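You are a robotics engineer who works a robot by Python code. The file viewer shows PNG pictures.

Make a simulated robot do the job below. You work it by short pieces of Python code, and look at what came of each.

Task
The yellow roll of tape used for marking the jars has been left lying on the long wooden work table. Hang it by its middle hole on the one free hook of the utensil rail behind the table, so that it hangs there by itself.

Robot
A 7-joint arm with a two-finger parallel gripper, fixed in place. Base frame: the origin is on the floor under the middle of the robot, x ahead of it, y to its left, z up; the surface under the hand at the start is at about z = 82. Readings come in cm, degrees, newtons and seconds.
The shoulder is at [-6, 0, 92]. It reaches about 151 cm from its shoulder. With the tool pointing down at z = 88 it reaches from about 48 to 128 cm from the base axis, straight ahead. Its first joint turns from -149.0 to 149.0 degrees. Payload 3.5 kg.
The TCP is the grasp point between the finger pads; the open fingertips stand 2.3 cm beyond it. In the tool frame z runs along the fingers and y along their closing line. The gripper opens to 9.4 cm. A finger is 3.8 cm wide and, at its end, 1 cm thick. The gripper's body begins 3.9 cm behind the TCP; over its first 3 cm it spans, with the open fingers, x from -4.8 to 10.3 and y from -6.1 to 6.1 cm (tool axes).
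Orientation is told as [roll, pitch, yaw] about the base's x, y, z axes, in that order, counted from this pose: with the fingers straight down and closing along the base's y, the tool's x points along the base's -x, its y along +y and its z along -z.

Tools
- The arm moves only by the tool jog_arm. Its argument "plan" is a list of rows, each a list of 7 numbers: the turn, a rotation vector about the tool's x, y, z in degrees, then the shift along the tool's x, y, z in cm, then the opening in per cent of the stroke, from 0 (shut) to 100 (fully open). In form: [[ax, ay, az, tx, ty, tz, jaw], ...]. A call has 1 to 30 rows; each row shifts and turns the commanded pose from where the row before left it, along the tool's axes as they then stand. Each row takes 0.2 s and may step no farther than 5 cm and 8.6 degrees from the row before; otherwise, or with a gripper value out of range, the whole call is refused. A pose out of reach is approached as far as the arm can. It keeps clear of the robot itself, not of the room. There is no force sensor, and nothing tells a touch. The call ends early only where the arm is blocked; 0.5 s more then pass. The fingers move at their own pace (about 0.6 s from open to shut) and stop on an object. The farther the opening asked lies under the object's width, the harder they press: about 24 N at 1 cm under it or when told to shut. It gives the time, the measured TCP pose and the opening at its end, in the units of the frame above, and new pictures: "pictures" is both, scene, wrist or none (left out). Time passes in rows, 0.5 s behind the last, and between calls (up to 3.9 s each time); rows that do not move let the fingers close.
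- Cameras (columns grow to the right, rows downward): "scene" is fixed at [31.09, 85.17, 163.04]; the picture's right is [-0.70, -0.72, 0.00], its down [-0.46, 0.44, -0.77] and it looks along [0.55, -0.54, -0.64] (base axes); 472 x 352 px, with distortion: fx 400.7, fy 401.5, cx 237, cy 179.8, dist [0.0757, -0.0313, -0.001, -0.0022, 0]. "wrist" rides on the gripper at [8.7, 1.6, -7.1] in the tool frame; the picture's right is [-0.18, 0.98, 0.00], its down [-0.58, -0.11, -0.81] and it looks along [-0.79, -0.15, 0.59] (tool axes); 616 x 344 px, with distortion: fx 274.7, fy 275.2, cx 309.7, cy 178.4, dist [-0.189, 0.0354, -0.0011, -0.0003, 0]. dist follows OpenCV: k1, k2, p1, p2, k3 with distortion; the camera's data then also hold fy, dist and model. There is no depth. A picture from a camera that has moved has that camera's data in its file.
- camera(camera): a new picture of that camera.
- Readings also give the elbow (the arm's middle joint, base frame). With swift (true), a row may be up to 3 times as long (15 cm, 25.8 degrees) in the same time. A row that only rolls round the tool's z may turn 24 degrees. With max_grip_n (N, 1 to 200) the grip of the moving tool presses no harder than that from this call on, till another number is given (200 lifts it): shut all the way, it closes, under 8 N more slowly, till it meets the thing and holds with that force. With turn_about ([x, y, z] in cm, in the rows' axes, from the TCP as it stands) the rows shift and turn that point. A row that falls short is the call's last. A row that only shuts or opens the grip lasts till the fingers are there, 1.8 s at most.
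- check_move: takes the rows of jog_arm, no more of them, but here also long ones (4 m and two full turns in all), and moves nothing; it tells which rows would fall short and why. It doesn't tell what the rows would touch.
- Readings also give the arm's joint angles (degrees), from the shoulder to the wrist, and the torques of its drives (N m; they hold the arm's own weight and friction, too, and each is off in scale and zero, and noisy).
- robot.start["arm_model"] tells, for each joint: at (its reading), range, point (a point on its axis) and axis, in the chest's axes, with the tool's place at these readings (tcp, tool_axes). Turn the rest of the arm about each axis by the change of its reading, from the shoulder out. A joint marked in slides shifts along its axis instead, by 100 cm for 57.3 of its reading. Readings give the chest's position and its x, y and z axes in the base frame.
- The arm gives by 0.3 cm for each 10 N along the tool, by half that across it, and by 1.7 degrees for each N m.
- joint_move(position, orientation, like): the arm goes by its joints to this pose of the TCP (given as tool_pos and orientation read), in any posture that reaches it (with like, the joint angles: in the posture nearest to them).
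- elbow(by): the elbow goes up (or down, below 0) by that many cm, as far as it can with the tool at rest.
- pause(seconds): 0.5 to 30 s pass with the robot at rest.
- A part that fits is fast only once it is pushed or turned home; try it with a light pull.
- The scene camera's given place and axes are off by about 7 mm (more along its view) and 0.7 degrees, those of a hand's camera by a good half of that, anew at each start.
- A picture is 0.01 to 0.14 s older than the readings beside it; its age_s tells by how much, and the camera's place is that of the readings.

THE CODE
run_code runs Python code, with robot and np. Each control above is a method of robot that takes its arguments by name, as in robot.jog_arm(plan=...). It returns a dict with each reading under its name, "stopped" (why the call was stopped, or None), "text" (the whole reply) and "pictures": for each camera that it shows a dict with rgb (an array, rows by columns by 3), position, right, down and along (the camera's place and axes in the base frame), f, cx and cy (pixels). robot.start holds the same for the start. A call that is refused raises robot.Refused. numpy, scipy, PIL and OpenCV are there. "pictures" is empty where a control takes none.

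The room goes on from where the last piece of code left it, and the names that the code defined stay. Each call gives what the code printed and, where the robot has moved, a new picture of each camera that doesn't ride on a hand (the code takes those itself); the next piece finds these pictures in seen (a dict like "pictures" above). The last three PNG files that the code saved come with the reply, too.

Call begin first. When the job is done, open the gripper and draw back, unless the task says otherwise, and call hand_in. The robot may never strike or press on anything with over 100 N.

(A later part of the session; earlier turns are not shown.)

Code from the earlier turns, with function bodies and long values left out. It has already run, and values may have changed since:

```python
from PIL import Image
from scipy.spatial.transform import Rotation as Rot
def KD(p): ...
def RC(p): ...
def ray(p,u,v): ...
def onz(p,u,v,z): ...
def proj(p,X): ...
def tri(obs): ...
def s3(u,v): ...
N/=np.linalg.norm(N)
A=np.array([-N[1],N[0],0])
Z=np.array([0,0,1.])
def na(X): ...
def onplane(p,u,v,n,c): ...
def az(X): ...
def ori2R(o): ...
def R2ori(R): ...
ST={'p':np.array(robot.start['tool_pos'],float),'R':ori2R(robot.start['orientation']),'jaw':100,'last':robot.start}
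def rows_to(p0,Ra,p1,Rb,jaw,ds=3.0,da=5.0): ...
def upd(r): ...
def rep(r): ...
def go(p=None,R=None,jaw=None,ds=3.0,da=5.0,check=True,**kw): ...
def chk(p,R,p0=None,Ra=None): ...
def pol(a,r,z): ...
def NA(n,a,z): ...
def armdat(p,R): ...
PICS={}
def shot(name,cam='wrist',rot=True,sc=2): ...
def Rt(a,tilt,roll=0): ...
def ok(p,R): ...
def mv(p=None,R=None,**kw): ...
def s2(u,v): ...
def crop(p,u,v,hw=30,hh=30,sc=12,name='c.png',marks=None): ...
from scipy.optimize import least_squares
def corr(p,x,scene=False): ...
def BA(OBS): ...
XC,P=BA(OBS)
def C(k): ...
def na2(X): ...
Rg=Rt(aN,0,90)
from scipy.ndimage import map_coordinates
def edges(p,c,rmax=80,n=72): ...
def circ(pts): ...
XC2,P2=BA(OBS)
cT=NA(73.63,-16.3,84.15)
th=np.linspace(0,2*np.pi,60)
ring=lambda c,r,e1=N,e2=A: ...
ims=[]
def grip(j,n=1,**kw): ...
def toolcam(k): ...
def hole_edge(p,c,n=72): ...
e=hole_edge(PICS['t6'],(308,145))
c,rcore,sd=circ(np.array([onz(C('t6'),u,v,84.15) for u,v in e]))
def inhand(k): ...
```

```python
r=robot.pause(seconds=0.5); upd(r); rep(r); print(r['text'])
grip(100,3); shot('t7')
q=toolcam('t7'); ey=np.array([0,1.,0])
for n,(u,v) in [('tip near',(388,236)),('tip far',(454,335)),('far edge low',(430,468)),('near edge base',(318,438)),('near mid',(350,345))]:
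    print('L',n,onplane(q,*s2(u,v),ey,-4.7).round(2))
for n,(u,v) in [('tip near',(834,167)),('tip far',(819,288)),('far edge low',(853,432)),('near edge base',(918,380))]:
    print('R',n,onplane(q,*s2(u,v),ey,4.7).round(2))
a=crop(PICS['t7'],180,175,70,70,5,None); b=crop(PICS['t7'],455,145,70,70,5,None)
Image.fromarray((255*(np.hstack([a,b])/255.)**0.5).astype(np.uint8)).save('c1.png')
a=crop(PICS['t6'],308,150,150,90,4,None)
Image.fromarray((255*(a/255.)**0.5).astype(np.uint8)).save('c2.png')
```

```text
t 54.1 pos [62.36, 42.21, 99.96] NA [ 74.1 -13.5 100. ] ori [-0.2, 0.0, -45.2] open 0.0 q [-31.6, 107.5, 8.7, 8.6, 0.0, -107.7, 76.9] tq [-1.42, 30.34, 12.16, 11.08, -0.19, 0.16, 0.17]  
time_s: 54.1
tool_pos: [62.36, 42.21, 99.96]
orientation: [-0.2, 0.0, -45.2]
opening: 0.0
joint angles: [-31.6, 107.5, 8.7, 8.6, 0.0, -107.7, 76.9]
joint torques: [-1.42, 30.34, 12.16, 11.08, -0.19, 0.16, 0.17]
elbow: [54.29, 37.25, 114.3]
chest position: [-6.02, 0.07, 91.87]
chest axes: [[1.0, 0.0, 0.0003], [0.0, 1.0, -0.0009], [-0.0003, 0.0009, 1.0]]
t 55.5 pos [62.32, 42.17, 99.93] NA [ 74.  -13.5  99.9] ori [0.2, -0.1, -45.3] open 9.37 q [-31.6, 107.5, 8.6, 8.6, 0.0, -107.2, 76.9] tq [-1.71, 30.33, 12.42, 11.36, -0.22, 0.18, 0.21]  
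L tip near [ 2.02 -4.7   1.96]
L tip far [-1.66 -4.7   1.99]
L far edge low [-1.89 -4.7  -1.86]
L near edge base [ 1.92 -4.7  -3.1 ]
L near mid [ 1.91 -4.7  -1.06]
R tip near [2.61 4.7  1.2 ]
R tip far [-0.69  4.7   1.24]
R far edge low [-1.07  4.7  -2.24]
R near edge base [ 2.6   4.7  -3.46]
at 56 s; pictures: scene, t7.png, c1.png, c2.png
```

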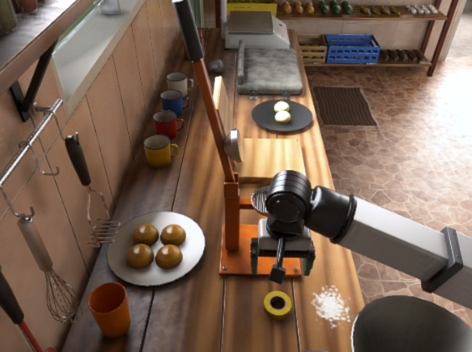

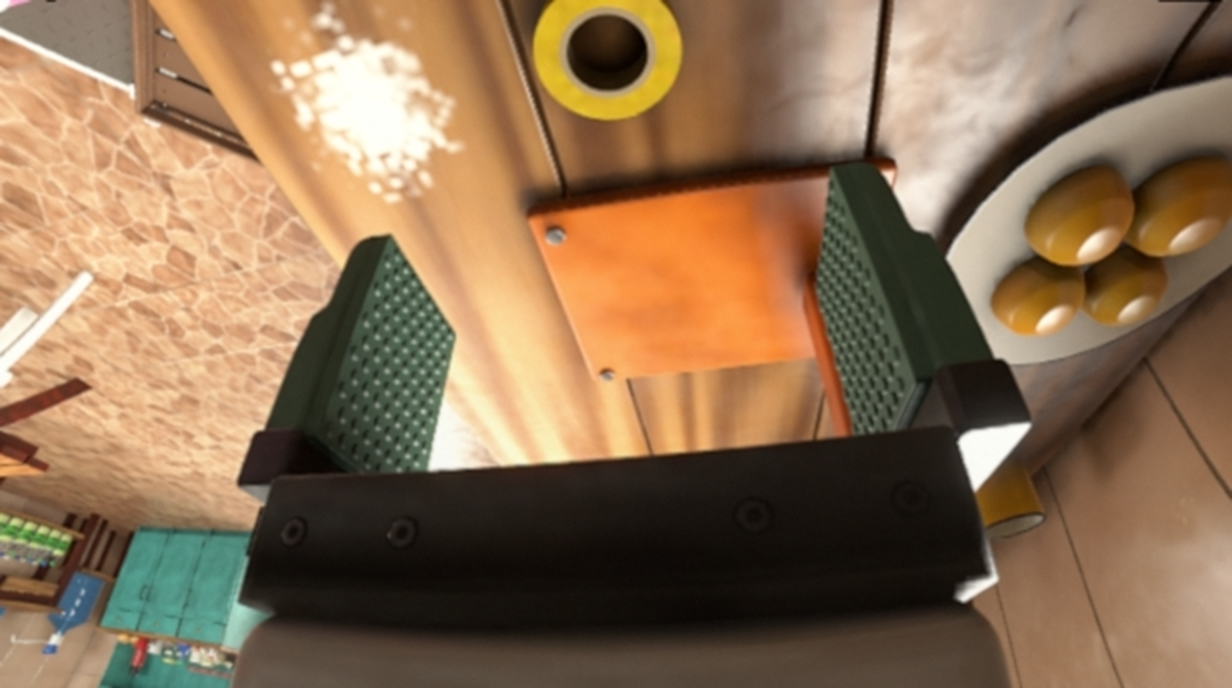

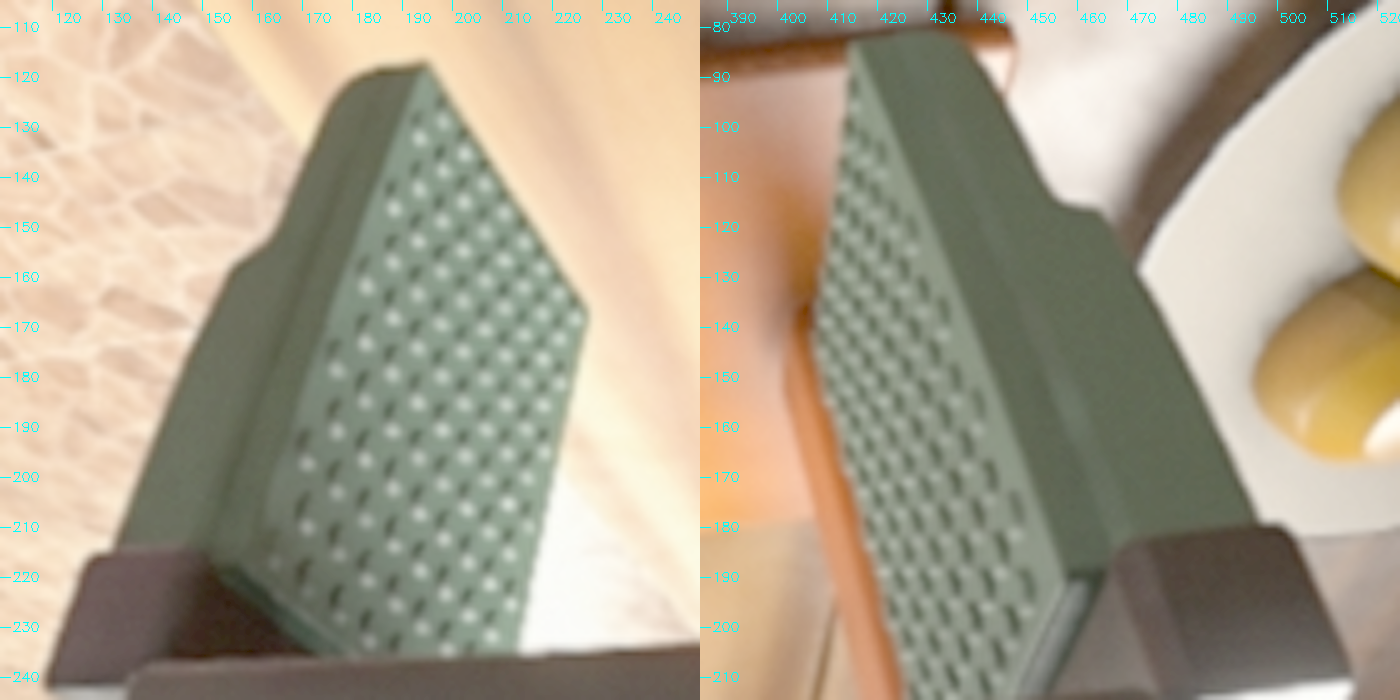

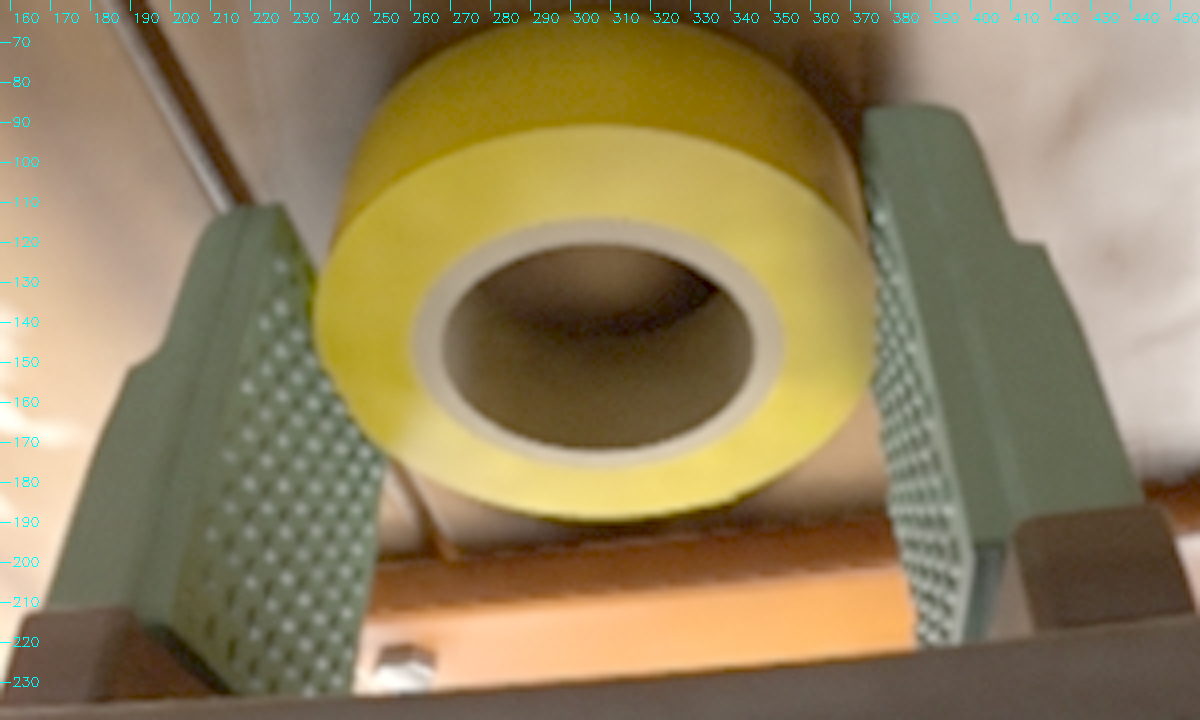

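```python
mv(NA(73.4,-14.1,89.5),Rg,ds=2); shot('t8')
inn,out=edges(PICS['t8'],(305,94))
for e in (inn,out):
    c,rr,sd=circ(np.array([onz(C('t8'),u,v,84.15) for u,v in e])); print(na2(c),rr,sd)
cT=c
```

```text
t 57.1 pos [62.25, 41.38, 89.51] NA [ 73.4 -14.   89.5] ori [-0.3, -0.2, -45.8] open 9.37 q [-31.2, 100.5, 7.8, 7.8, -0.2, -100.8, 76.9] tq [-2.07, 30.83, 7.35, 8.08, -0.22, 0.23, 0.23]  
[ 73.54 -14.46  84.15] 1.708182063327023 0.005672008556248174
[ 73.58 -14.47  84.15] 2.982997169716808 0.587442264527977
at 57 s; pictures: scene, t8.png
```

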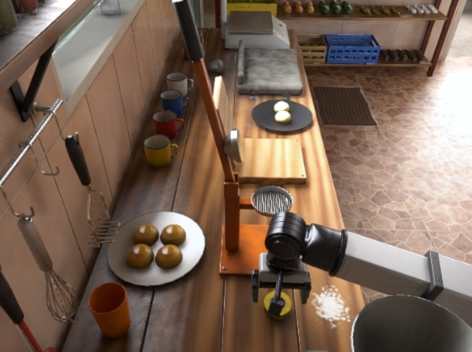

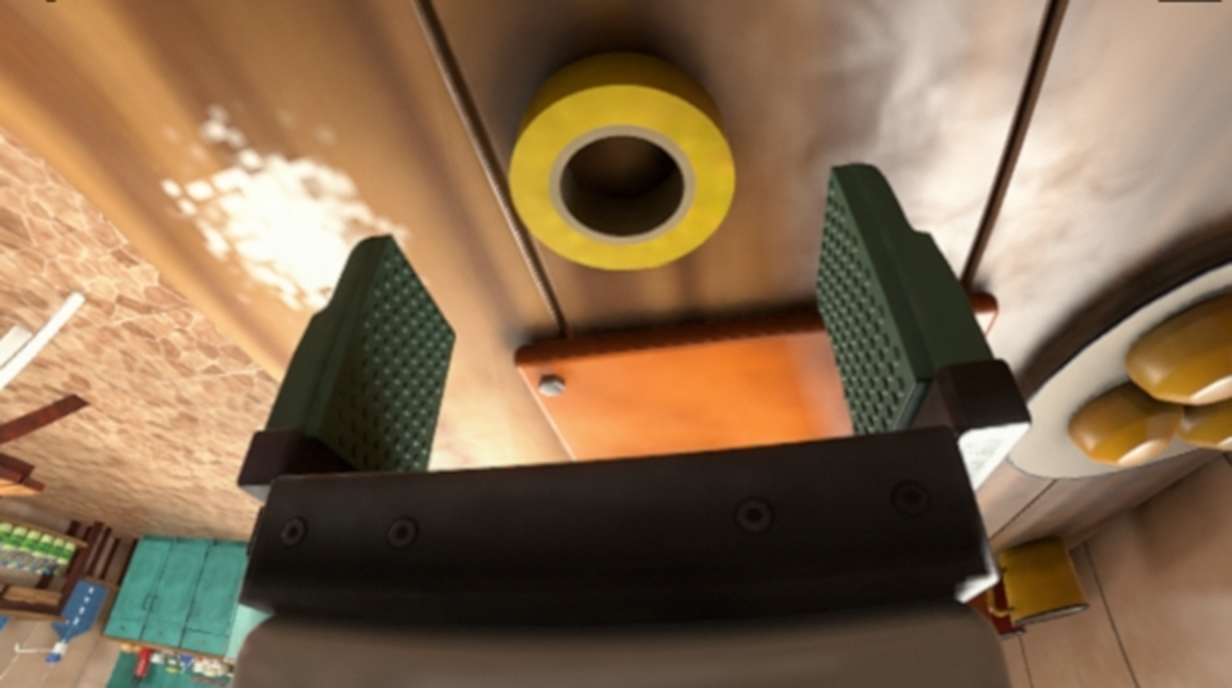

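```python
mv(NA(73.5,-14.45,87),Rg,ds=1.5,jaw=80)
mv(NA(73.5,-14.45,85.1),Rg,ds=0.8)
def nudge(d,jaw=None):
    if jaw is not None: ST['jaw']=jaw
    t=ST['R'].T@np.array(d,float); r=robot.jog_arm(plan=[[0,0,0,*map(float,t),ST['jaw']],[0,0,0,0,0,0,ST['jaw']]]); upd(r); rep(r); return r
base=ST['last']['joint torques'][1]
for i in range(5):
    r=nudge([0,0,-0.17])
    if r['joint torques'][1]<base-1.5 or ST['p'][2]<84.4: break
shot('t9')
```

```text
t 58.0 pos [62.59, 41.07, 87.0] NA [ 73.4 -14.5  87. ] ori [-0.2, -0.1, -45.5] open 7.47 q [-30.8, 98.8, 7.7, 7.7, 0.2, -98.9, 76.4] tq [-1.07, 30.81, 6.9, 7.66, -0.17, 0.22, 0.15]  
t 59.0 pos [62.7, 41.16, 85.17] NA [ 73.6 -14.5  85.2] ori [0.0, 0.2, -45.4] open 7.47 q [-30.9, 97.5, 7.7, 7.6, 0.2, -97.5, 76.4] tq [-1.22, 30.94, 5.5, 6.76, -0.18, 0.21, 0.18]  
t 59.5 pos [62.7, 41.23, 84.93] NA [ 73.6 -14.5  84.9] ori [0.0, 0.2, -45.4] open 7.47 q [-30.9, 97.3, 7.7, 7.6, 0.2, -97.4, 76.3] tq [-1.71, 30.36, 4.71, 6.01, -0.2, 0.21, 0.2]  
t 60.2 pos [62.58, 41.27, 84.89] NA [ 73.6 -14.3  84.9] ori [0.0, 0.2, -45.4] open 7.47 q [-30.9, 97.2, 7.7, 7.6, 0.2, -97.3, 76.4] tq [-1.03, 29.77, 5.35, 6.55, -0.18, 0.23, 0.18]  
t 60.7 pos [62.71, 41.29, 84.66] NA [ 73.7 -14.4  84.7] ori [0.0, 0.2, -45.4] open 7.47 q [-30.9, 97.1, 7.7, 7.6, 0.2, -97.1, 76.3] tq [-1.62, 30.3, 4.71, 6.08, -0.17, 0.2, 0.17]  
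t 61.2 pos [62.63, 41.15, 84.59] NA [ 73.5 -14.5  84.6] ori [0.0, 0.2, -45.4] open 7.47 q [-30.9, 97.0, 7.7, 7.6, 0.2, -97.0, 76.4] tq [-1.69, 30.69, 5.01, 6.37, -0.21, 0.17, 0.21]  
t 61.7 pos [62.78, 41.28, 84.26] NA [ 73.7 -14.5  84.3] ori [0.0, 0.2, -45.4] open 7.47 q [-30.9, 96.9, 7.7, 7.6, 0.2, -96.9, 76.4] tq [-1.57, 30.53, 4.54, 5.97, -0.22, 0.23, 0.21]
at 62 s; pictures: scene, t9.png
```

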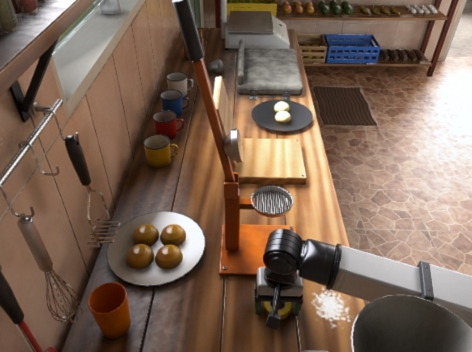

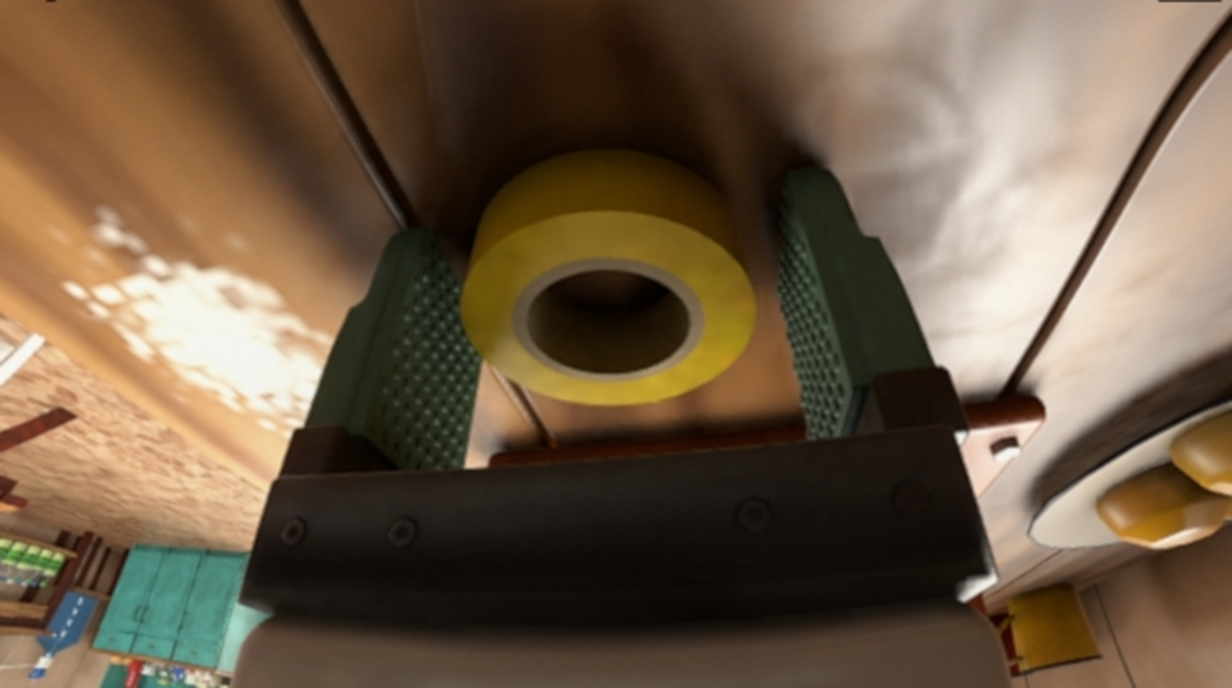

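```python
grip(66,2,max_grip_n=200); grip(0,4)
shot('g2')
def hole_edge(p,c,n=72):
    g=p['rgb'].astype(float); yb=(g[...,1]-g[...,2])/(g.sum(2)+20)
    pts=[]
    for t in np.linspace(0,2*np.pi,n,endpoint=False):
        rr=np.arange(0,90,.1); u=c[0]+rr*np.cos(t); v=c[1]+rr*np.sin(t)*0.65
        y=map_coordinates(yb,[v,u],order=1,mode='nearest')
        m=(rr>41)&(rr<58); d=np.gradient(y); i=np.argmax(np.where(m,np.convolve(d,np.ones(9),'same'),-9)); pts.append((u[i],v[i]))
    return np.array(pts)
def inhand(k,c=(306,160)):
    q=toolcam(k); e=hole_edge(PICS[k],c)
    def res(x):
        n=Rot.from_rotvec([x[3],x[4],0]).apply([0,0,1.])
        return [np.linalg.norm(onplane(q,u,v,n,n@x[:3])-x[:3])-rcore for u,v in e]
    s=least_squares(res,[0,0,.3,0,0],loss='soft_l1',f_scale=.02); print(k,s.x[:3].round(2),np.degrees(s.x[3:]).round(1),np.std(s.fun).round(3),'px',e.mean(0).round(2)); return s.x
inhand('g2')
nudge([0,0,0.7]);nudge([0,0,0.8])
for i in range(4):
    shot('g3'); inhand('g3'); r=robot.pause(seconds=2); upd(r); print(r['opening'])
shot('g3'); inhand('g3')
```

```text
t 62.7 pos [62.75, 41.28, 84.27] NA [ 73.7 -14.5  84.3] ori [0.2, 0.4, -45.4] open 6.2 q [-30.9, 96.9, 7.6, 7.6, 0.4, -96.8, 76.4] tq [-1.08, 29.9, 4.44, 5.79, -0.19, 0.21, 0.2]  
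t 63.9 pos [62.75, 41.29, 84.27] NA [ 73.7 -14.4  84.3] ori [0.1, 0.3, -45.5] open 5.95 q [-30.9, 96.9, 7.6, 7.6, 0.3, -96.8, 76.4] tq [-1.73, 29.86, 4.55, 6.45, -0.17, 0.21, 0.23]  
g2 [ 0.13 -0.04  0.02] [-0.2  0. ] 0.029 px [306.49 159.57]
t 64.5 pos [62.61, 41.23, 84.96] NA [ 73.6 -14.4  85. ] ori [0.1, 0.2, -45.5] open 5.95 q [-30.9, 97.3, 7.7, 7.6, 0.3, -97.3, 76.4] tq [-1.28, 31.01, 5.69, 6.8, -0.18, 0.18, 0.15]  
t 65.1 pos [62.72, 41.2, 85.84] NA [ 73.6 -14.5  85.8] ori [0.1, 0.2, -45.5] open 5.95 q [-30.8, 97.9, 7.7, 7.7, 0.3, -97.9, 76.4] tq [-1.42, 30.54, 5.6, 6.96, -0.09, 0.12, 0.18]  
g3 [0.17 0.19 0.04] [-0.7  0.4] 0.027 px [306.47 159.57]
5.95
g3 [0.17 0.19 0.04] [-0.7  0.4] 0.027 px [306.52 159.54]
5.95
g3 [0.19 0.2  0.02] [-0.3  0.5] 0.072 px [306.41 159.59]
5.95
g3 [0.17 0.19 0.04] [-0.8  0.4] 0.029 px [306.51 159.53]
5.95
g3 [0.15 0.19 0.06] [-0.7  0.4] 0.026 px [306.51 159.57]
at 73 s; pictures: scene, g2.png, g3.png
```

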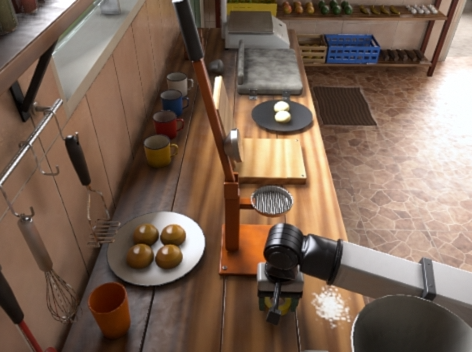

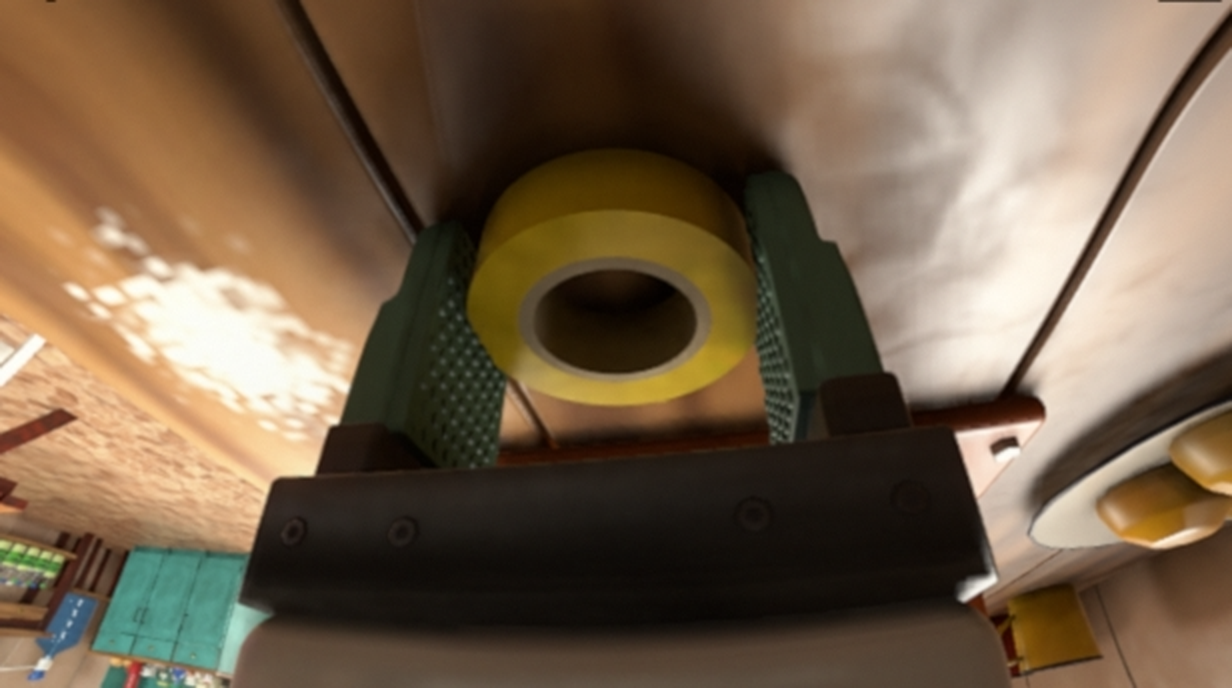

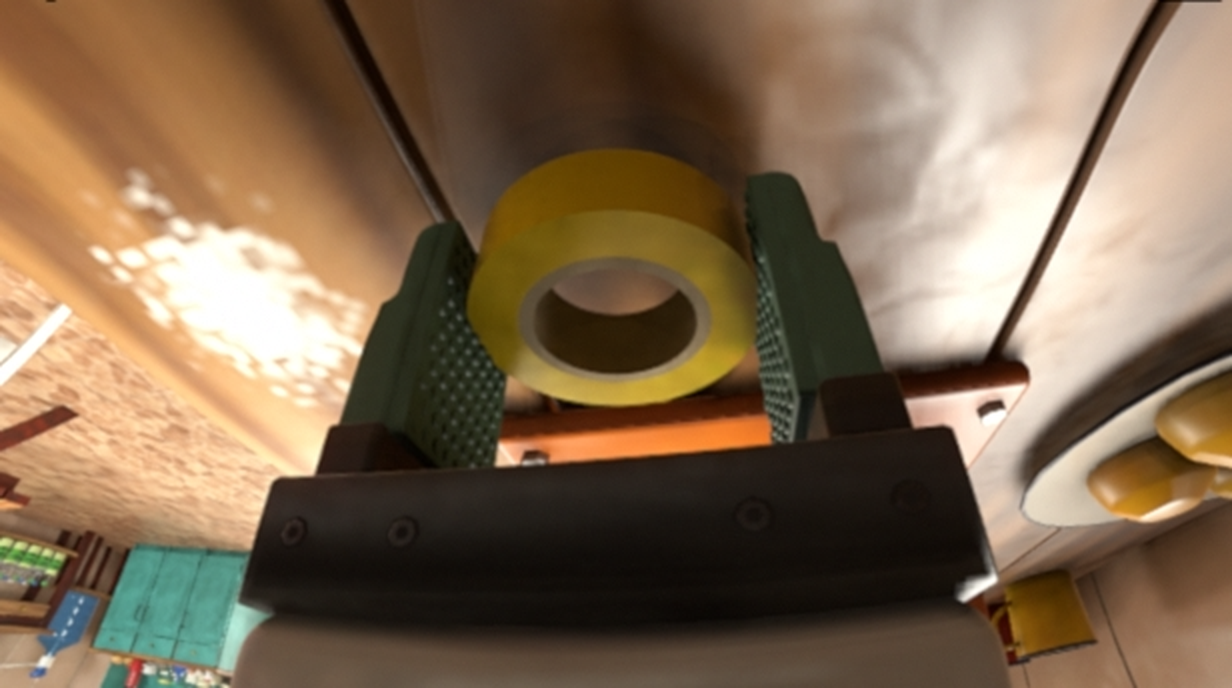

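```python
ref=hole_edge(PICS['g3'],(306,160))
def seat(k='g4'):
    shot(k); e=hole_edge(PICS[k],(306,160)); d=np.median(np.linalg.norm(e-ref,axis=1)); print('   seat shift px',round(d,2),(e.mean(0)-ref.mean(0)).round(2),'open',ST['last']['opening'])
    if d>1.5 or ST['last']['opening']<5.7: raise RuntimeError('roll moved')
for z in (88,86,90,94,100):
    mv(NA(73.6,-13.8,z),Rg,ds=1.2); seat()
```

```text
t 74.0 pos [62.17, 41.71, 88.09] NA [ 73.6 -13.7  88.1] ori [0.1, 0.2, -45.5] open 5.95 q [-31.3, 99.5, 7.7, 7.7, 0.3, -99.5, 76.8] tq [-1.71, 30.65, 6.86, 7.5, -0.16, 0.11, 0.26]  
   seat shift px 0.22 [-0.15  0.12] open 5.95
t 74.7 pos [62.06, 41.46, 85.84] NA [ 73.3 -13.8  85.8] ori [0.1, 0.2, -45.5] open 5.95 q [-31.3, 98.0, 7.6, 7.6, 0.3, -98.0, 76.8] tq [-1.33, 31.18, 5.64, 6.67, -0.19, 0.22, 0.23]  
  ERR 0.31 0.23
   seat shift px 0.2 [0.03 0.02] open 5.95
t 76.3 pos [62.29, 41.87, 90.1] NA [ 73.8 -13.7  90.1] ori [0.0, -0.4, -45.5] open 5.95 q [-31.5, 100.9, 7.9, 7.8, -0.2, -100.7, 76.9] tq [-1.78, 30.31, 7.97, 8.38, -0.17, 0.18, 0.19]  
   seat shift px 0.23 [0.03 0.02] open 5.95
t 77.6 pos [62.39, 41.61, 93.99] NA [ 73.7 -14.   94. ] ori [0.2, 0.1, -45.5] open 5.95 q [-31.3, 103.5, 8.1, 8.1, 0.2, -103.5, 76.8] tq [-1.79, 30.88, 9.36, 9.29, -0.19, 0.07, 0.21]  
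   seat shift px 0.34 [0.02 0.01] open 5.95
t 79.1 pos [62.11, 41.87, 99.93] NA [ 73.7 -13.6  99.9] ori [0.2, 0.1, -45.5] open 5.95 q [-31.4, 107.5, 8.6, 8.5, 0.2, -107.4, 76.9] tq [-1.16, 29.86, 12.05, 10.97, -0.17, 0.15, 0.18]  
   seat shift px 0.35 [-0.01  0.04] open 5.95
at 79 s; pictures: scene, g4.png
```

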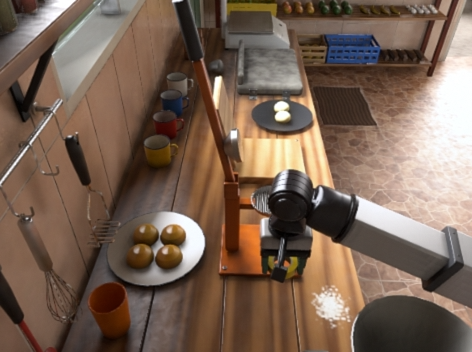

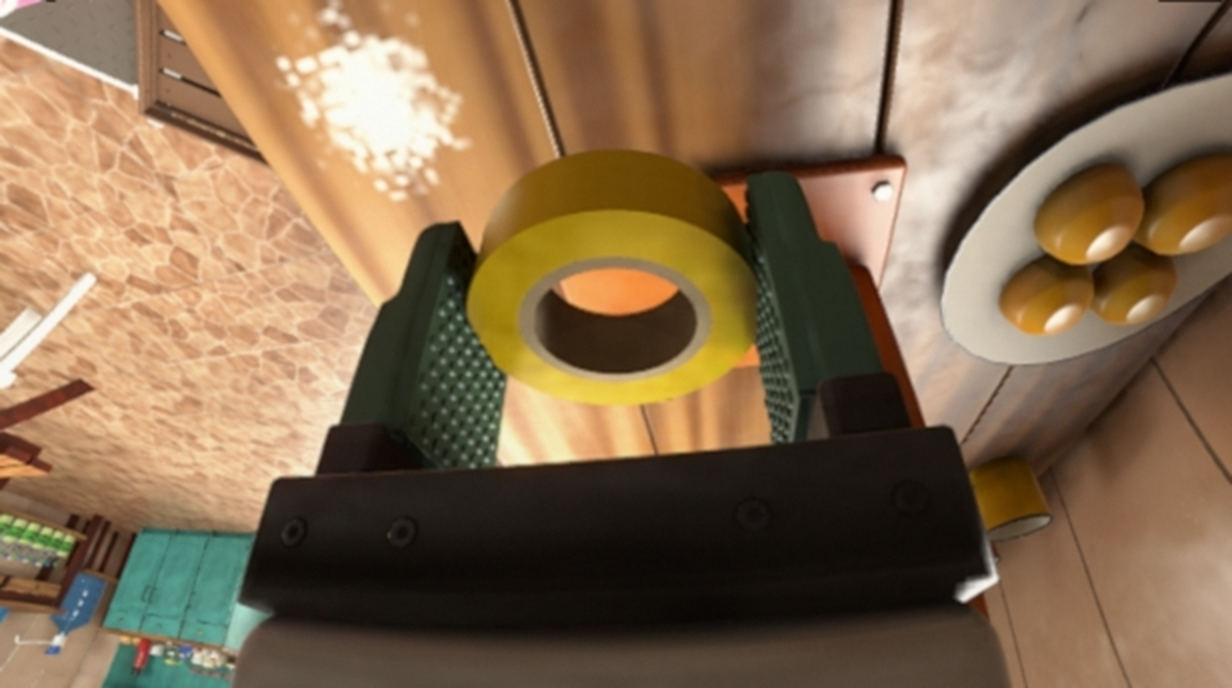

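```python
aH=45.3
mv(NA(83,-13.5,107),Rt(aH,40,90),ds=1.5,da=4); seat()
mv(NA(88,-13.5,118),Rt(aH,80,90),ds=1.5,da=4); seat()
mv(NA(92,-13.7,121),Rt(aH,90,90),ds=1.5,da=4)
mv(NA(92,-13.7,121),Rt(aH,90,180),ds=1.5,da=5); seat()
```

```text
t 81.6 pos [68.82, 48.4, 106.93] NA [ 83.  -13.6 106.9] ori [39.7, 0.2, -45.2] open 5.95 q [-31.1, 109.9, 8.4, 8.4, 9.4, -71.2, 76.5] tq [-1.86, 30.53, 14.07, 12.21, -0.05, 0.99, 0.24]  
   seat shift px 1.42 [-1.    0.78] open 5.95
t 84.2 pos [72.22, 52.01, 117.92] NA [ 88.  -13.4 117.9] ori [79.9, -0.1, -44.4] open 5.95 q [-31.0, 110.6, 8.2, 8.2, 26.4, -33.8, 64.8] tq [-1.85, 30.93, 14.4, 12.54, 0.0, 1.3, 0.28]  
   seat shift px 1.38 [-0.33 -0.12] open 5.95
t 85.4 pos [75.25, 54.62, 120.91] NA [ 92.  -13.7 120.9] ori [90.2, -0.3, -44.7] open 5.95 q [-31.4, 109.8, 9.2, 9.2, 36.2, -23.9, 55.9] tq [-1.46, 32.07, 13.66, 12.23, -0.05, 1.28, 0.25]  
t 89.7 pos [75.19, 54.57, 121.01] NA [ 91.9 -13.7 121. ] ori [27.2, 89.9, -107.5] open 5.95 q [-31.5, 109.8, 9.2, 9.2, 35.7, -24.0, 146.7] tq [-1.69, 32.55, 14.22, 12.67, -0.01, 1.09, 0.2]  
   seat shift px 0.47 [-0.07  0.  ] open 5.95
at 90 s; pictures: scene, g4.png
```

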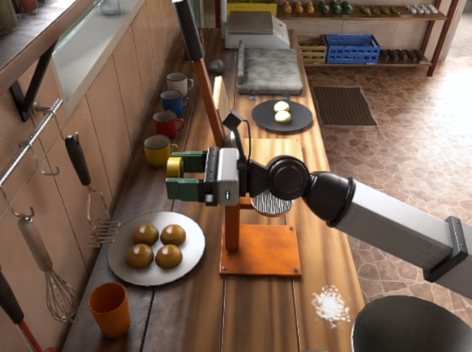

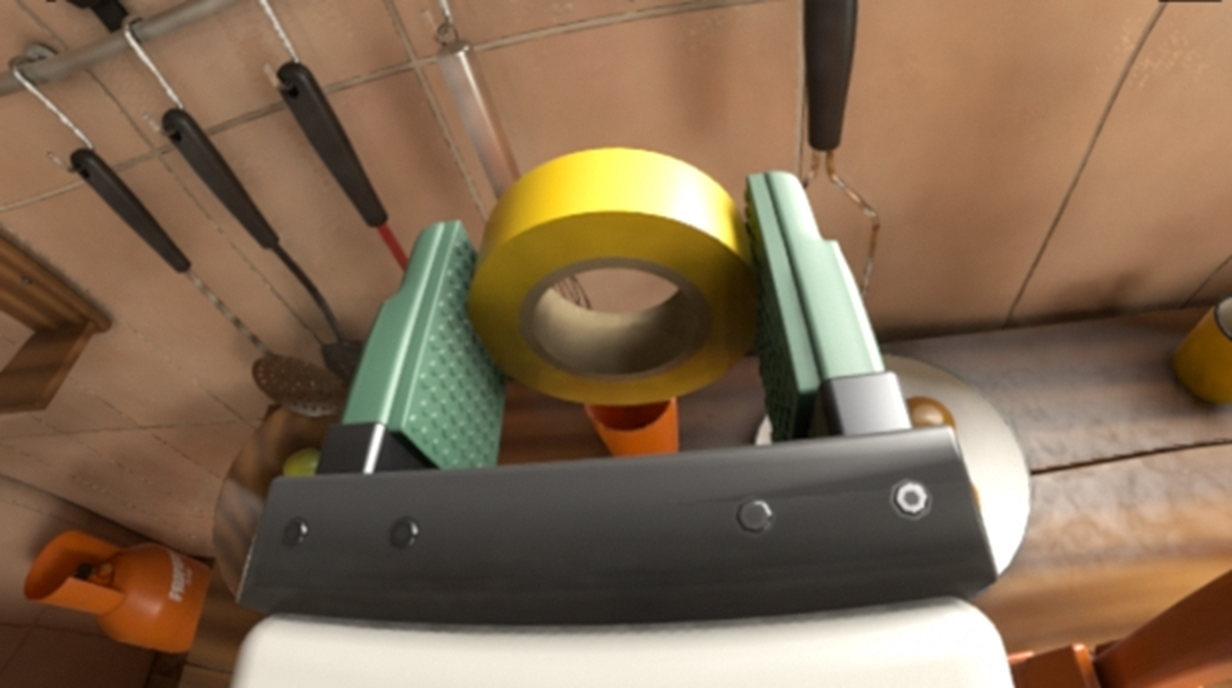

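```python
RH=Rt(aH,90,180); Nh=RH[:,2]; Ah=np.cross(Z,Nh)
tip=(P['tip']+P2['tip'])/2+0.07*Nh
def H(n,a,z): return tip+Nh*n+Ah*a+Z*z   # relative to the hook tip
hook=np.array([H(0,0,0),H(.1,0,-.6),H(.18,0,-1.22),H(.5,0,-1.75),H(1.1,0,-1.93),H(1.6,0,-1.93),H(2.3,0,-1.88),H(2.75,0,-1.62),H(2.95,0,-1.1)]+[H(2.97,0,z) for z in np.arange(-.5,3.6,.5)])
def rel(X=None):
    X=ST['p'] if X is None else X; d=X-tip; return np.round([d@Nh,d@Ah,d[2]],2)
def view(k):
    shot(k); p=C(k); q=toolcam('g3')
    ex=np.array([1.,0,0]); eyy=np.array([0,1.,0])
    m=np.vstack([proj(p,hook)])
    crop(PICS[k],308,110,110,105,5,'c1.png',m); print('TCP rel',rel())
mv(H(-12,0,-1.17),RH,ds=1.5); mv(H(-6,0,-1.17),RH,ds=1); view('a1')
```

```text
t 91.8 pos [81.83, 60.56, 121.17] NA [100.8 -14.  121.2] ori [-63.4, 89.6, 161.9] open 5.95 q [-32.5, 108.1, 11.6, 11.6, 35.9, -22.1, 146.5] tq [-1.53, 35.31, 13.11, 11.17, 0.09, 1.09, 0.15]  
t 93.4 pos [86.05, 64.97, 121.16] NA [106.9 -13.8 121.2] ori [45.2, 89.7, -89.6] open 5.95 q [-33.3, 107.1, 13.2, 13.2, 35.5, -20.8, 146.2] tq [-1.8, 38.28, 11.84, 10.76, -0.04, 1.13, 0.26]  
c1.png origin 198 5 scale 5
TCP rel [-5.9   0.04 -1.16]
at 93 s; pictures: scene, a1.png, c1.png
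```

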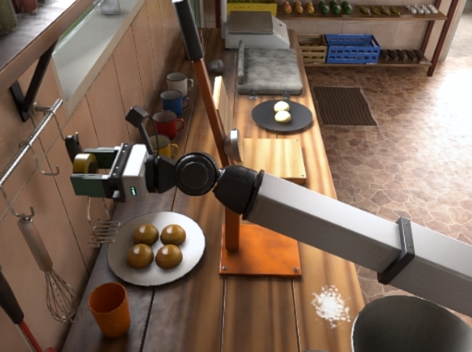

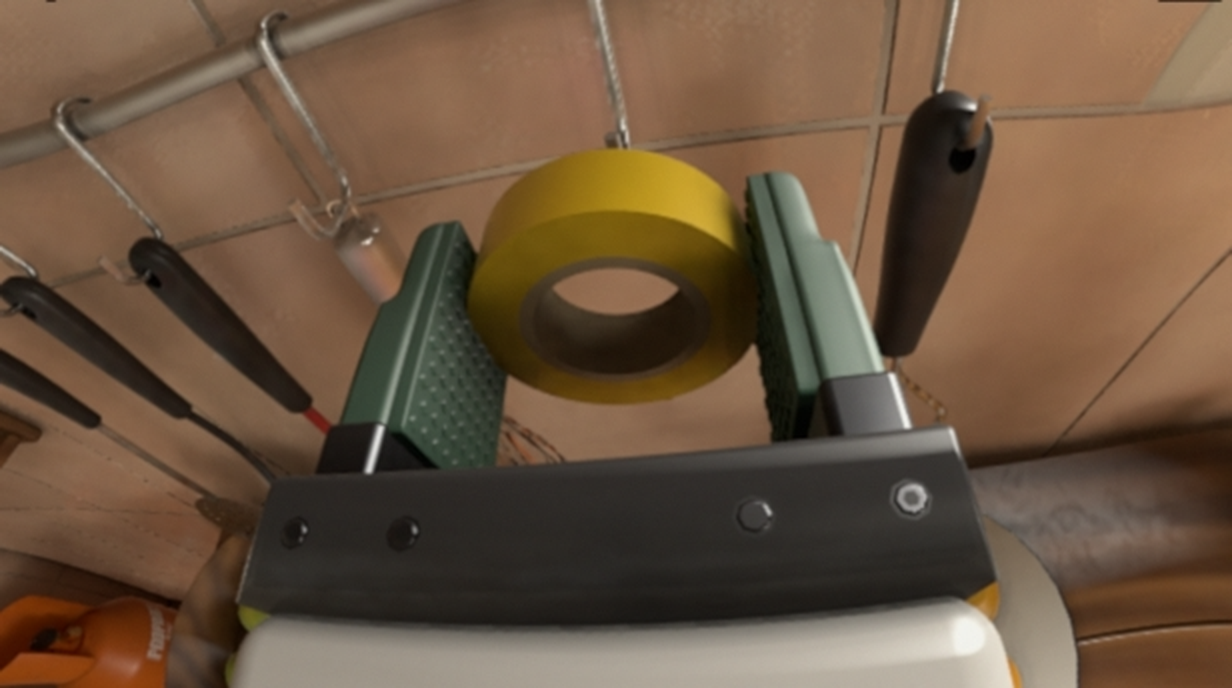

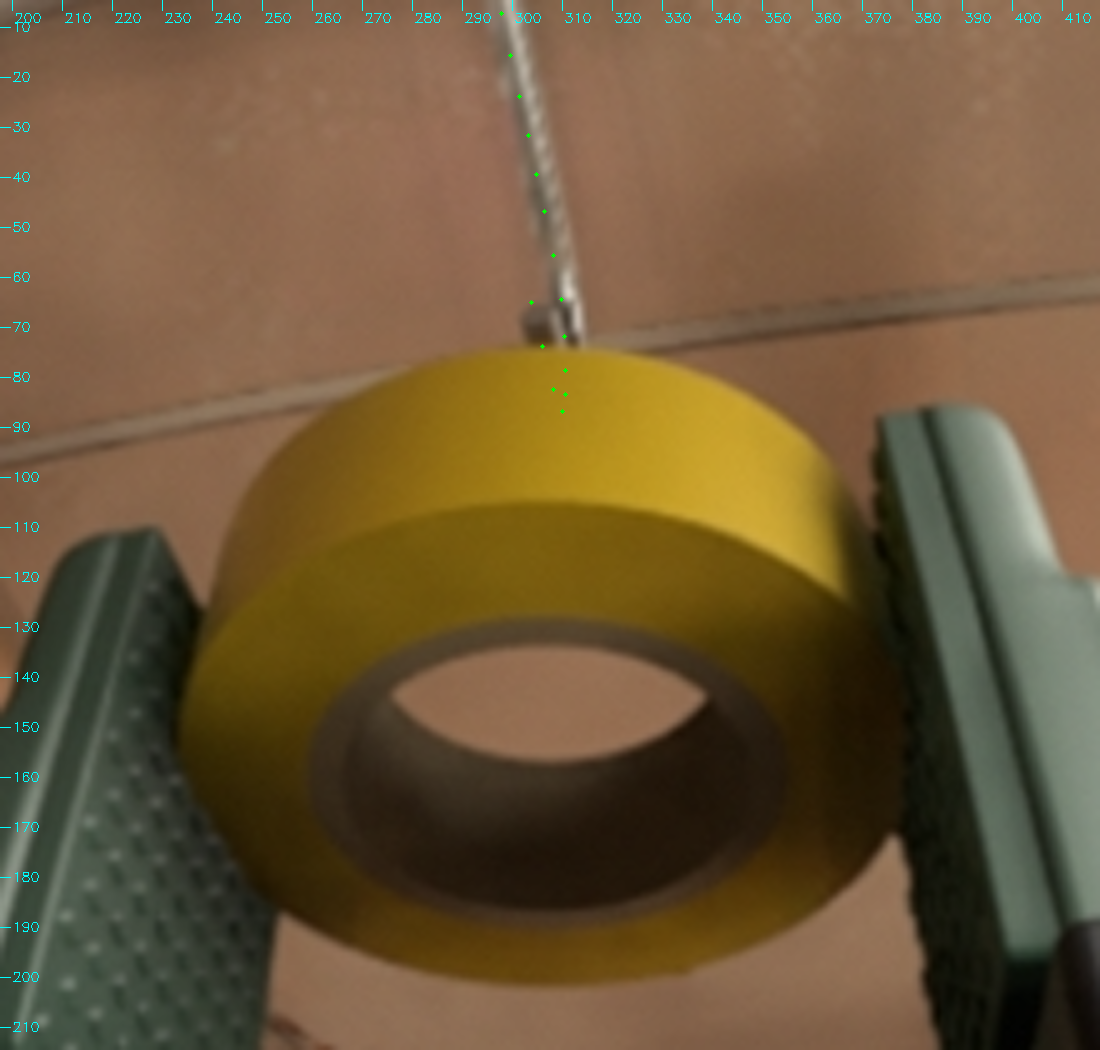

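```python
mv(H(-2.8,0,-1.2),RH,ds=0.7); print(rel())
mv(H(-1.4,0,-1.2),RH,ds=0.35); view('a2')
```

```text
t 94.8 pos [88.24, 67.1, 121.04] NA [110.  -13.9 121. ] ori [-153.1, 89.8, 72.1] open 5.95 q [-33.7, 106.5, 14.1, 14.0, 36.2, -19.8, 145.6] tq [-1.46, 39.21, 11.25, 10.38, -0.09, 1.06, 0.21]  
[-2.84 -0.02 -1.28]
t 96.2 pos [89.2, 68.06, 121.22] NA [111.3 -13.8 121.2] ori [-142.8, 89.9, 82.4] open 5.95 q [-33.8, 106.3, 14.4, 14.4, 36.0, -19.6, 145.8] tq [-2.01, 39.92, 11.23, 10.45, -0.08, 1.1, 0.26]  
c1.png origin 198 5 scale 5
TCP rel [-1.48 -0.03 -1.1 ]
at 96 s; pictures: scene, a2.png, c1.png
```

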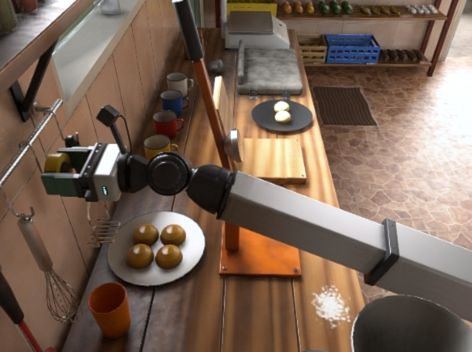

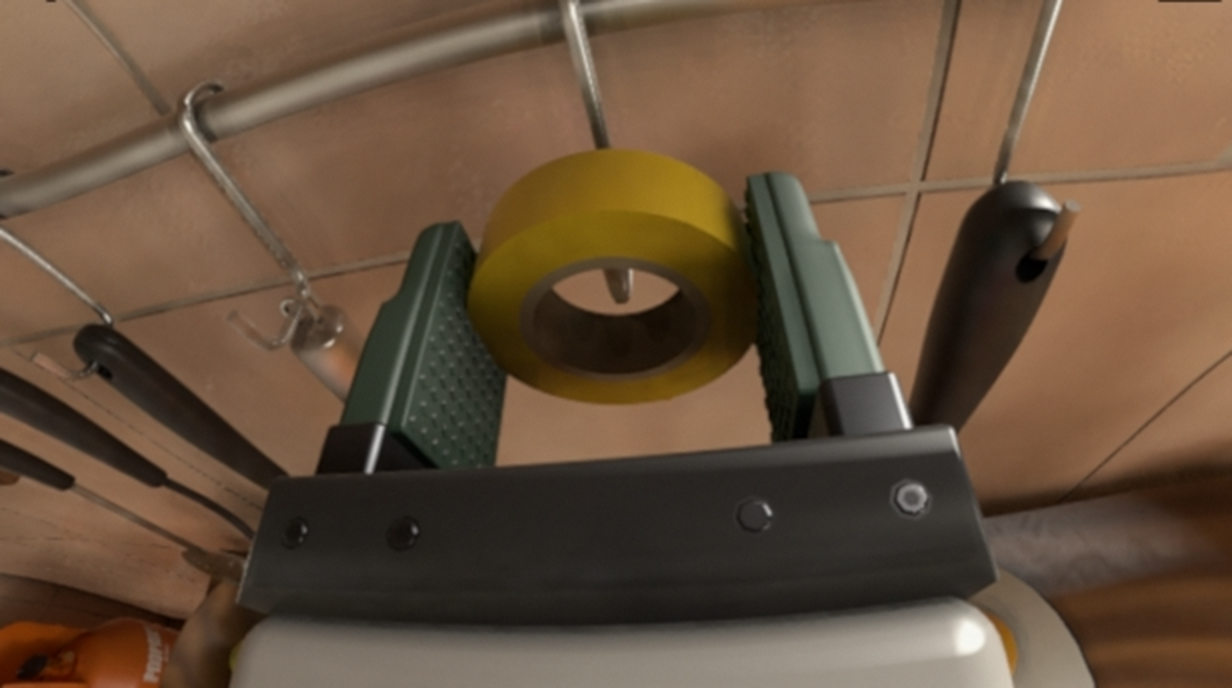

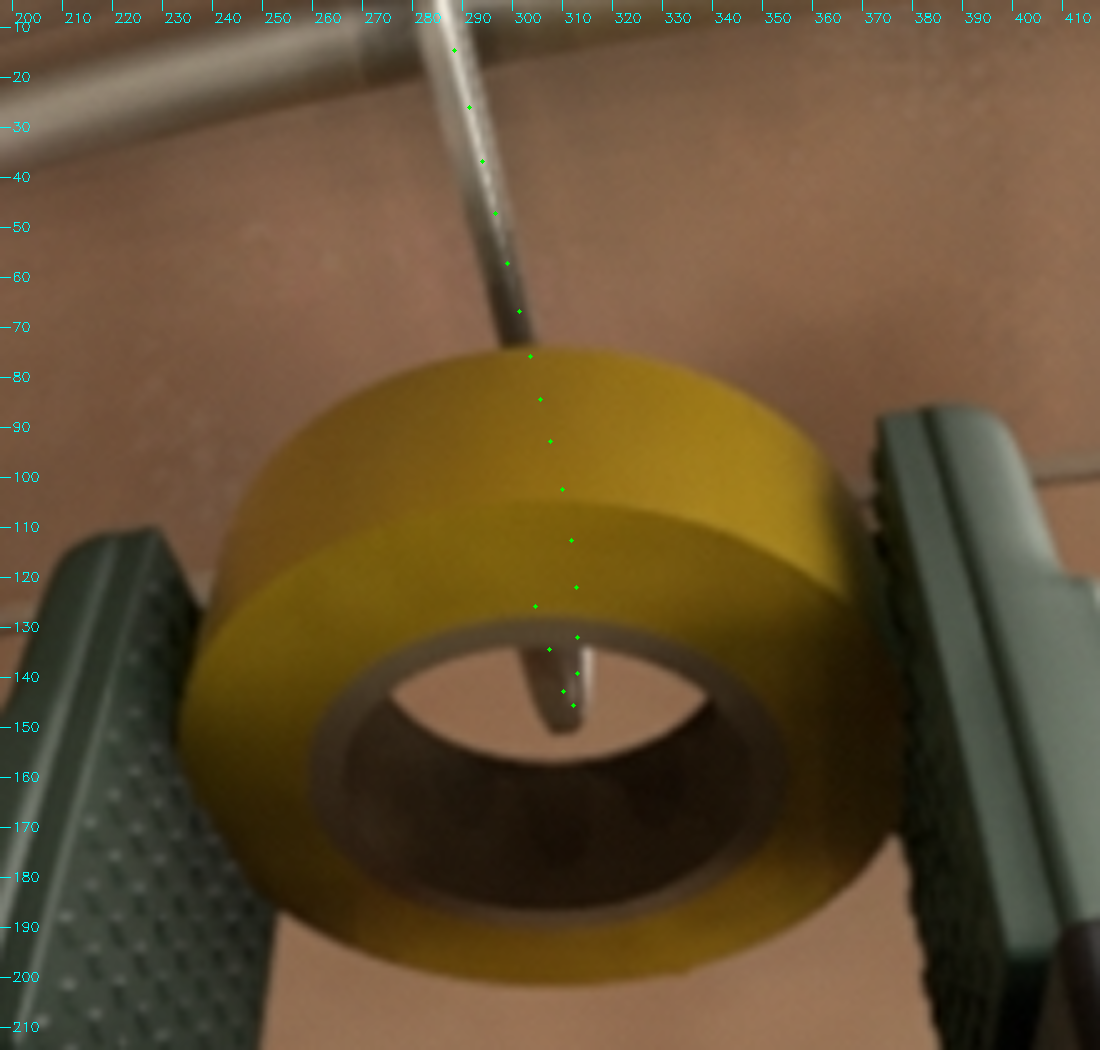

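```python
mv(H(-0.4,0,-1.2),RH,ds=0.35); print(rel())
mv(H(0.45,0,-1.25),RH,ds=0.3); view('a3')
```

```text
t 97.2 pos [90.0, 68.96, 121.07] NA [112.5 -13.8 121.1] ori [-142.9, 89.7, 82.3] open 5.95 q [-34.0, 106.1, 14.7, 14.7, 36.0, -19.4, 145.8] tq [-2.07, 39.11, 11.53, 10.66, -0.05, 1.09, 0.21]  
[-0.28  0.04 -1.25]
t 98.0 pos [90.5, 69.41, 121.03] NA [113.2 -13.8 121. ] ori [55.7, 89.8, -78.8] open 5.95 q [-34.0, 106.0, 14.9, 14.9, 36.1, -19.7, 145.3] tq [-1.96, 41.37, 15.5, 14.31, 0.11, 1.36, 0.15]  
c1.png origin 198 5 scale 5
TCP rel [ 0.39 -0.   -1.29]
at 98 s; pictures: scene, a3.png, c1.png
```

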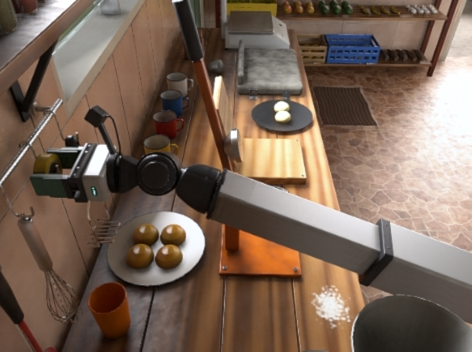

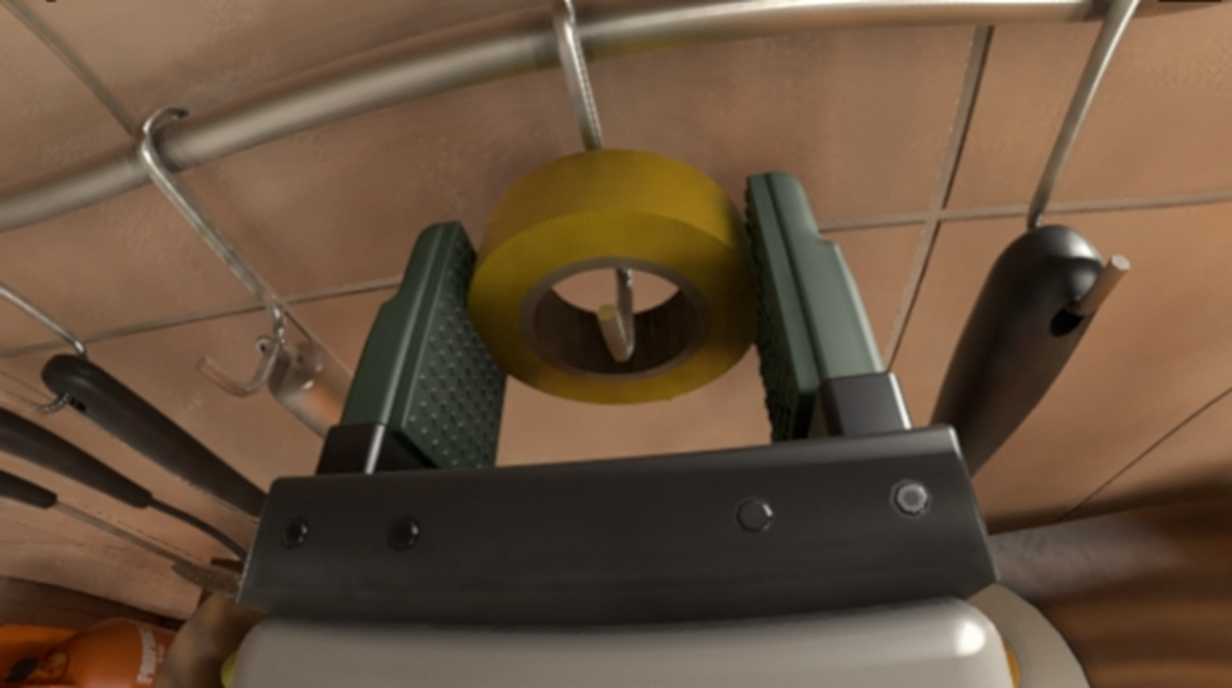

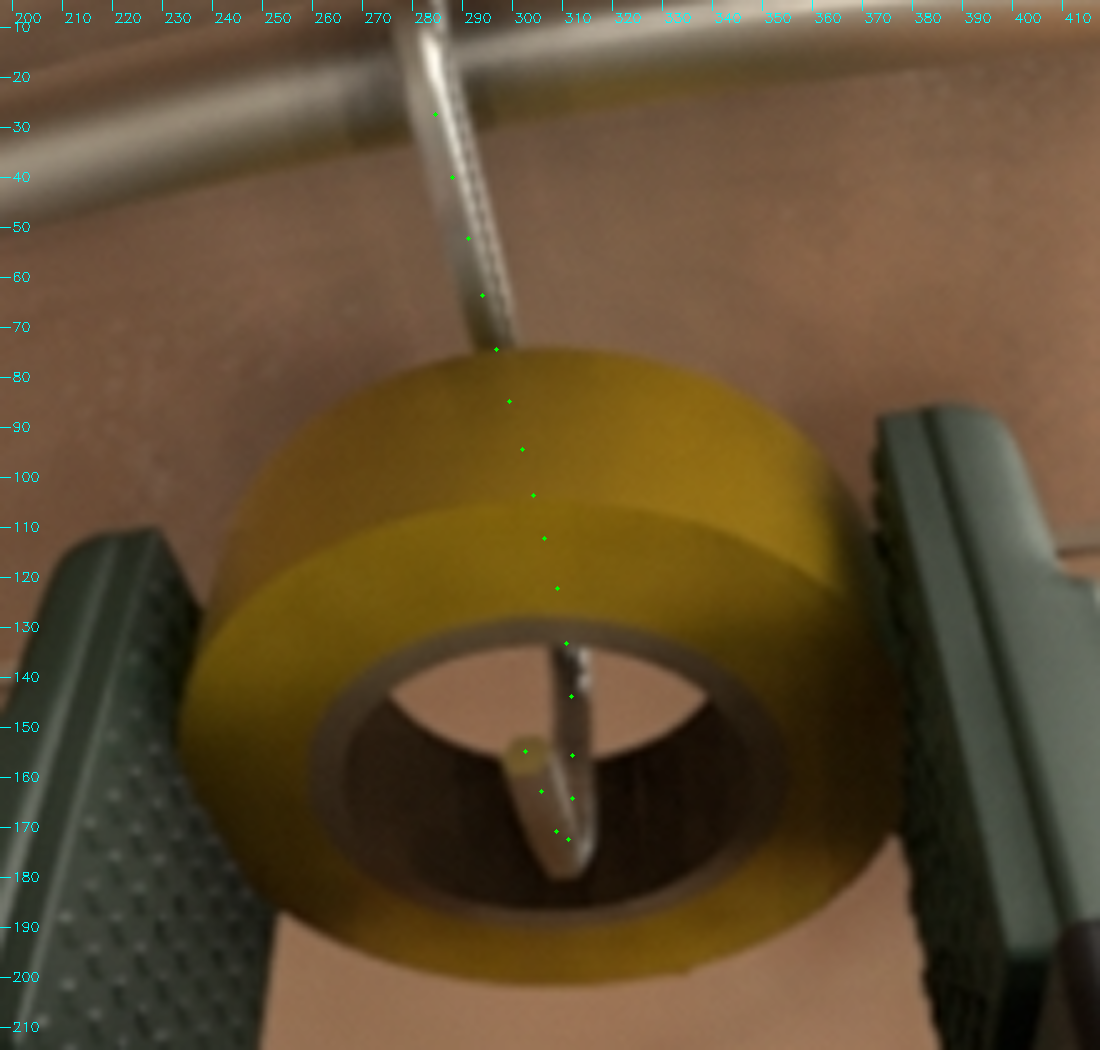

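```python
for i in range(2):
    r=robot.pause(seconds=0.6); upd(r); rep(r); print(rel())
nudge(-0.15*Nh); r=robot.pause(seconds=0.6); upd(r); rep(r); print(rel())
view('a4')
```

```text
t 98.6 pos [90.51, 69.4, 121.08] NA [113.2 -13.8 121.1] ori [59.4, 89.7, -75.2] open 5.95 q [-34.0, 106.0, 14.9, 14.9, 36.1, -19.7, 145.3] tq [-2.06, 40.65, 13.9, 13.21, 0.02, 1.26, 0.2]  
[ 0.39 -0.02 -1.24]
t 99.2 pos [90.51, 69.4, 121.08] NA [113.2 -13.8 121.1] ori [60.1, 89.6, -74.3] open 5.95 q [-34.0, 106.0, 14.9, 14.9, 36.1, -19.7, 145.3] tq [-1.99, 40.08, 14.01, 13.23, 0.0, 1.26, 0.19]  
[ 0.39 -0.02 -1.24]
t 99.7 pos [90.5, 69.4, 121.03] NA [113.2 -13.8 121. ] ori [56.9, 89.7, -77.8] open 5.95 q [-34.0, 106.0, 14.9, 14.9, 36.1, -19.7, 145.3] tq [-2.13, 39.79, 11.54, 10.81, -0.06, 1.07, 0.21]  
t 100.3 pos [90.5, 69.4, 121.02] NA [113.2 -13.8 121. ] ori [54.8, 89.7, -79.6] open 5.95 q [-34.0, 106.0, 14.9, 14.9, 36.1, -19.7, 145.3] tq [-1.57, 40.1, 11.73, 10.51, 0.0, 1.11, 0.22]  
[ 0.38 -0.01 -1.3 ]
c1.png origin 198 5 scale 5
TCP rel [ 0.38 -0.01 -1.3 ]
at 100 s; pictures: scene, a4.png, c1.png
```

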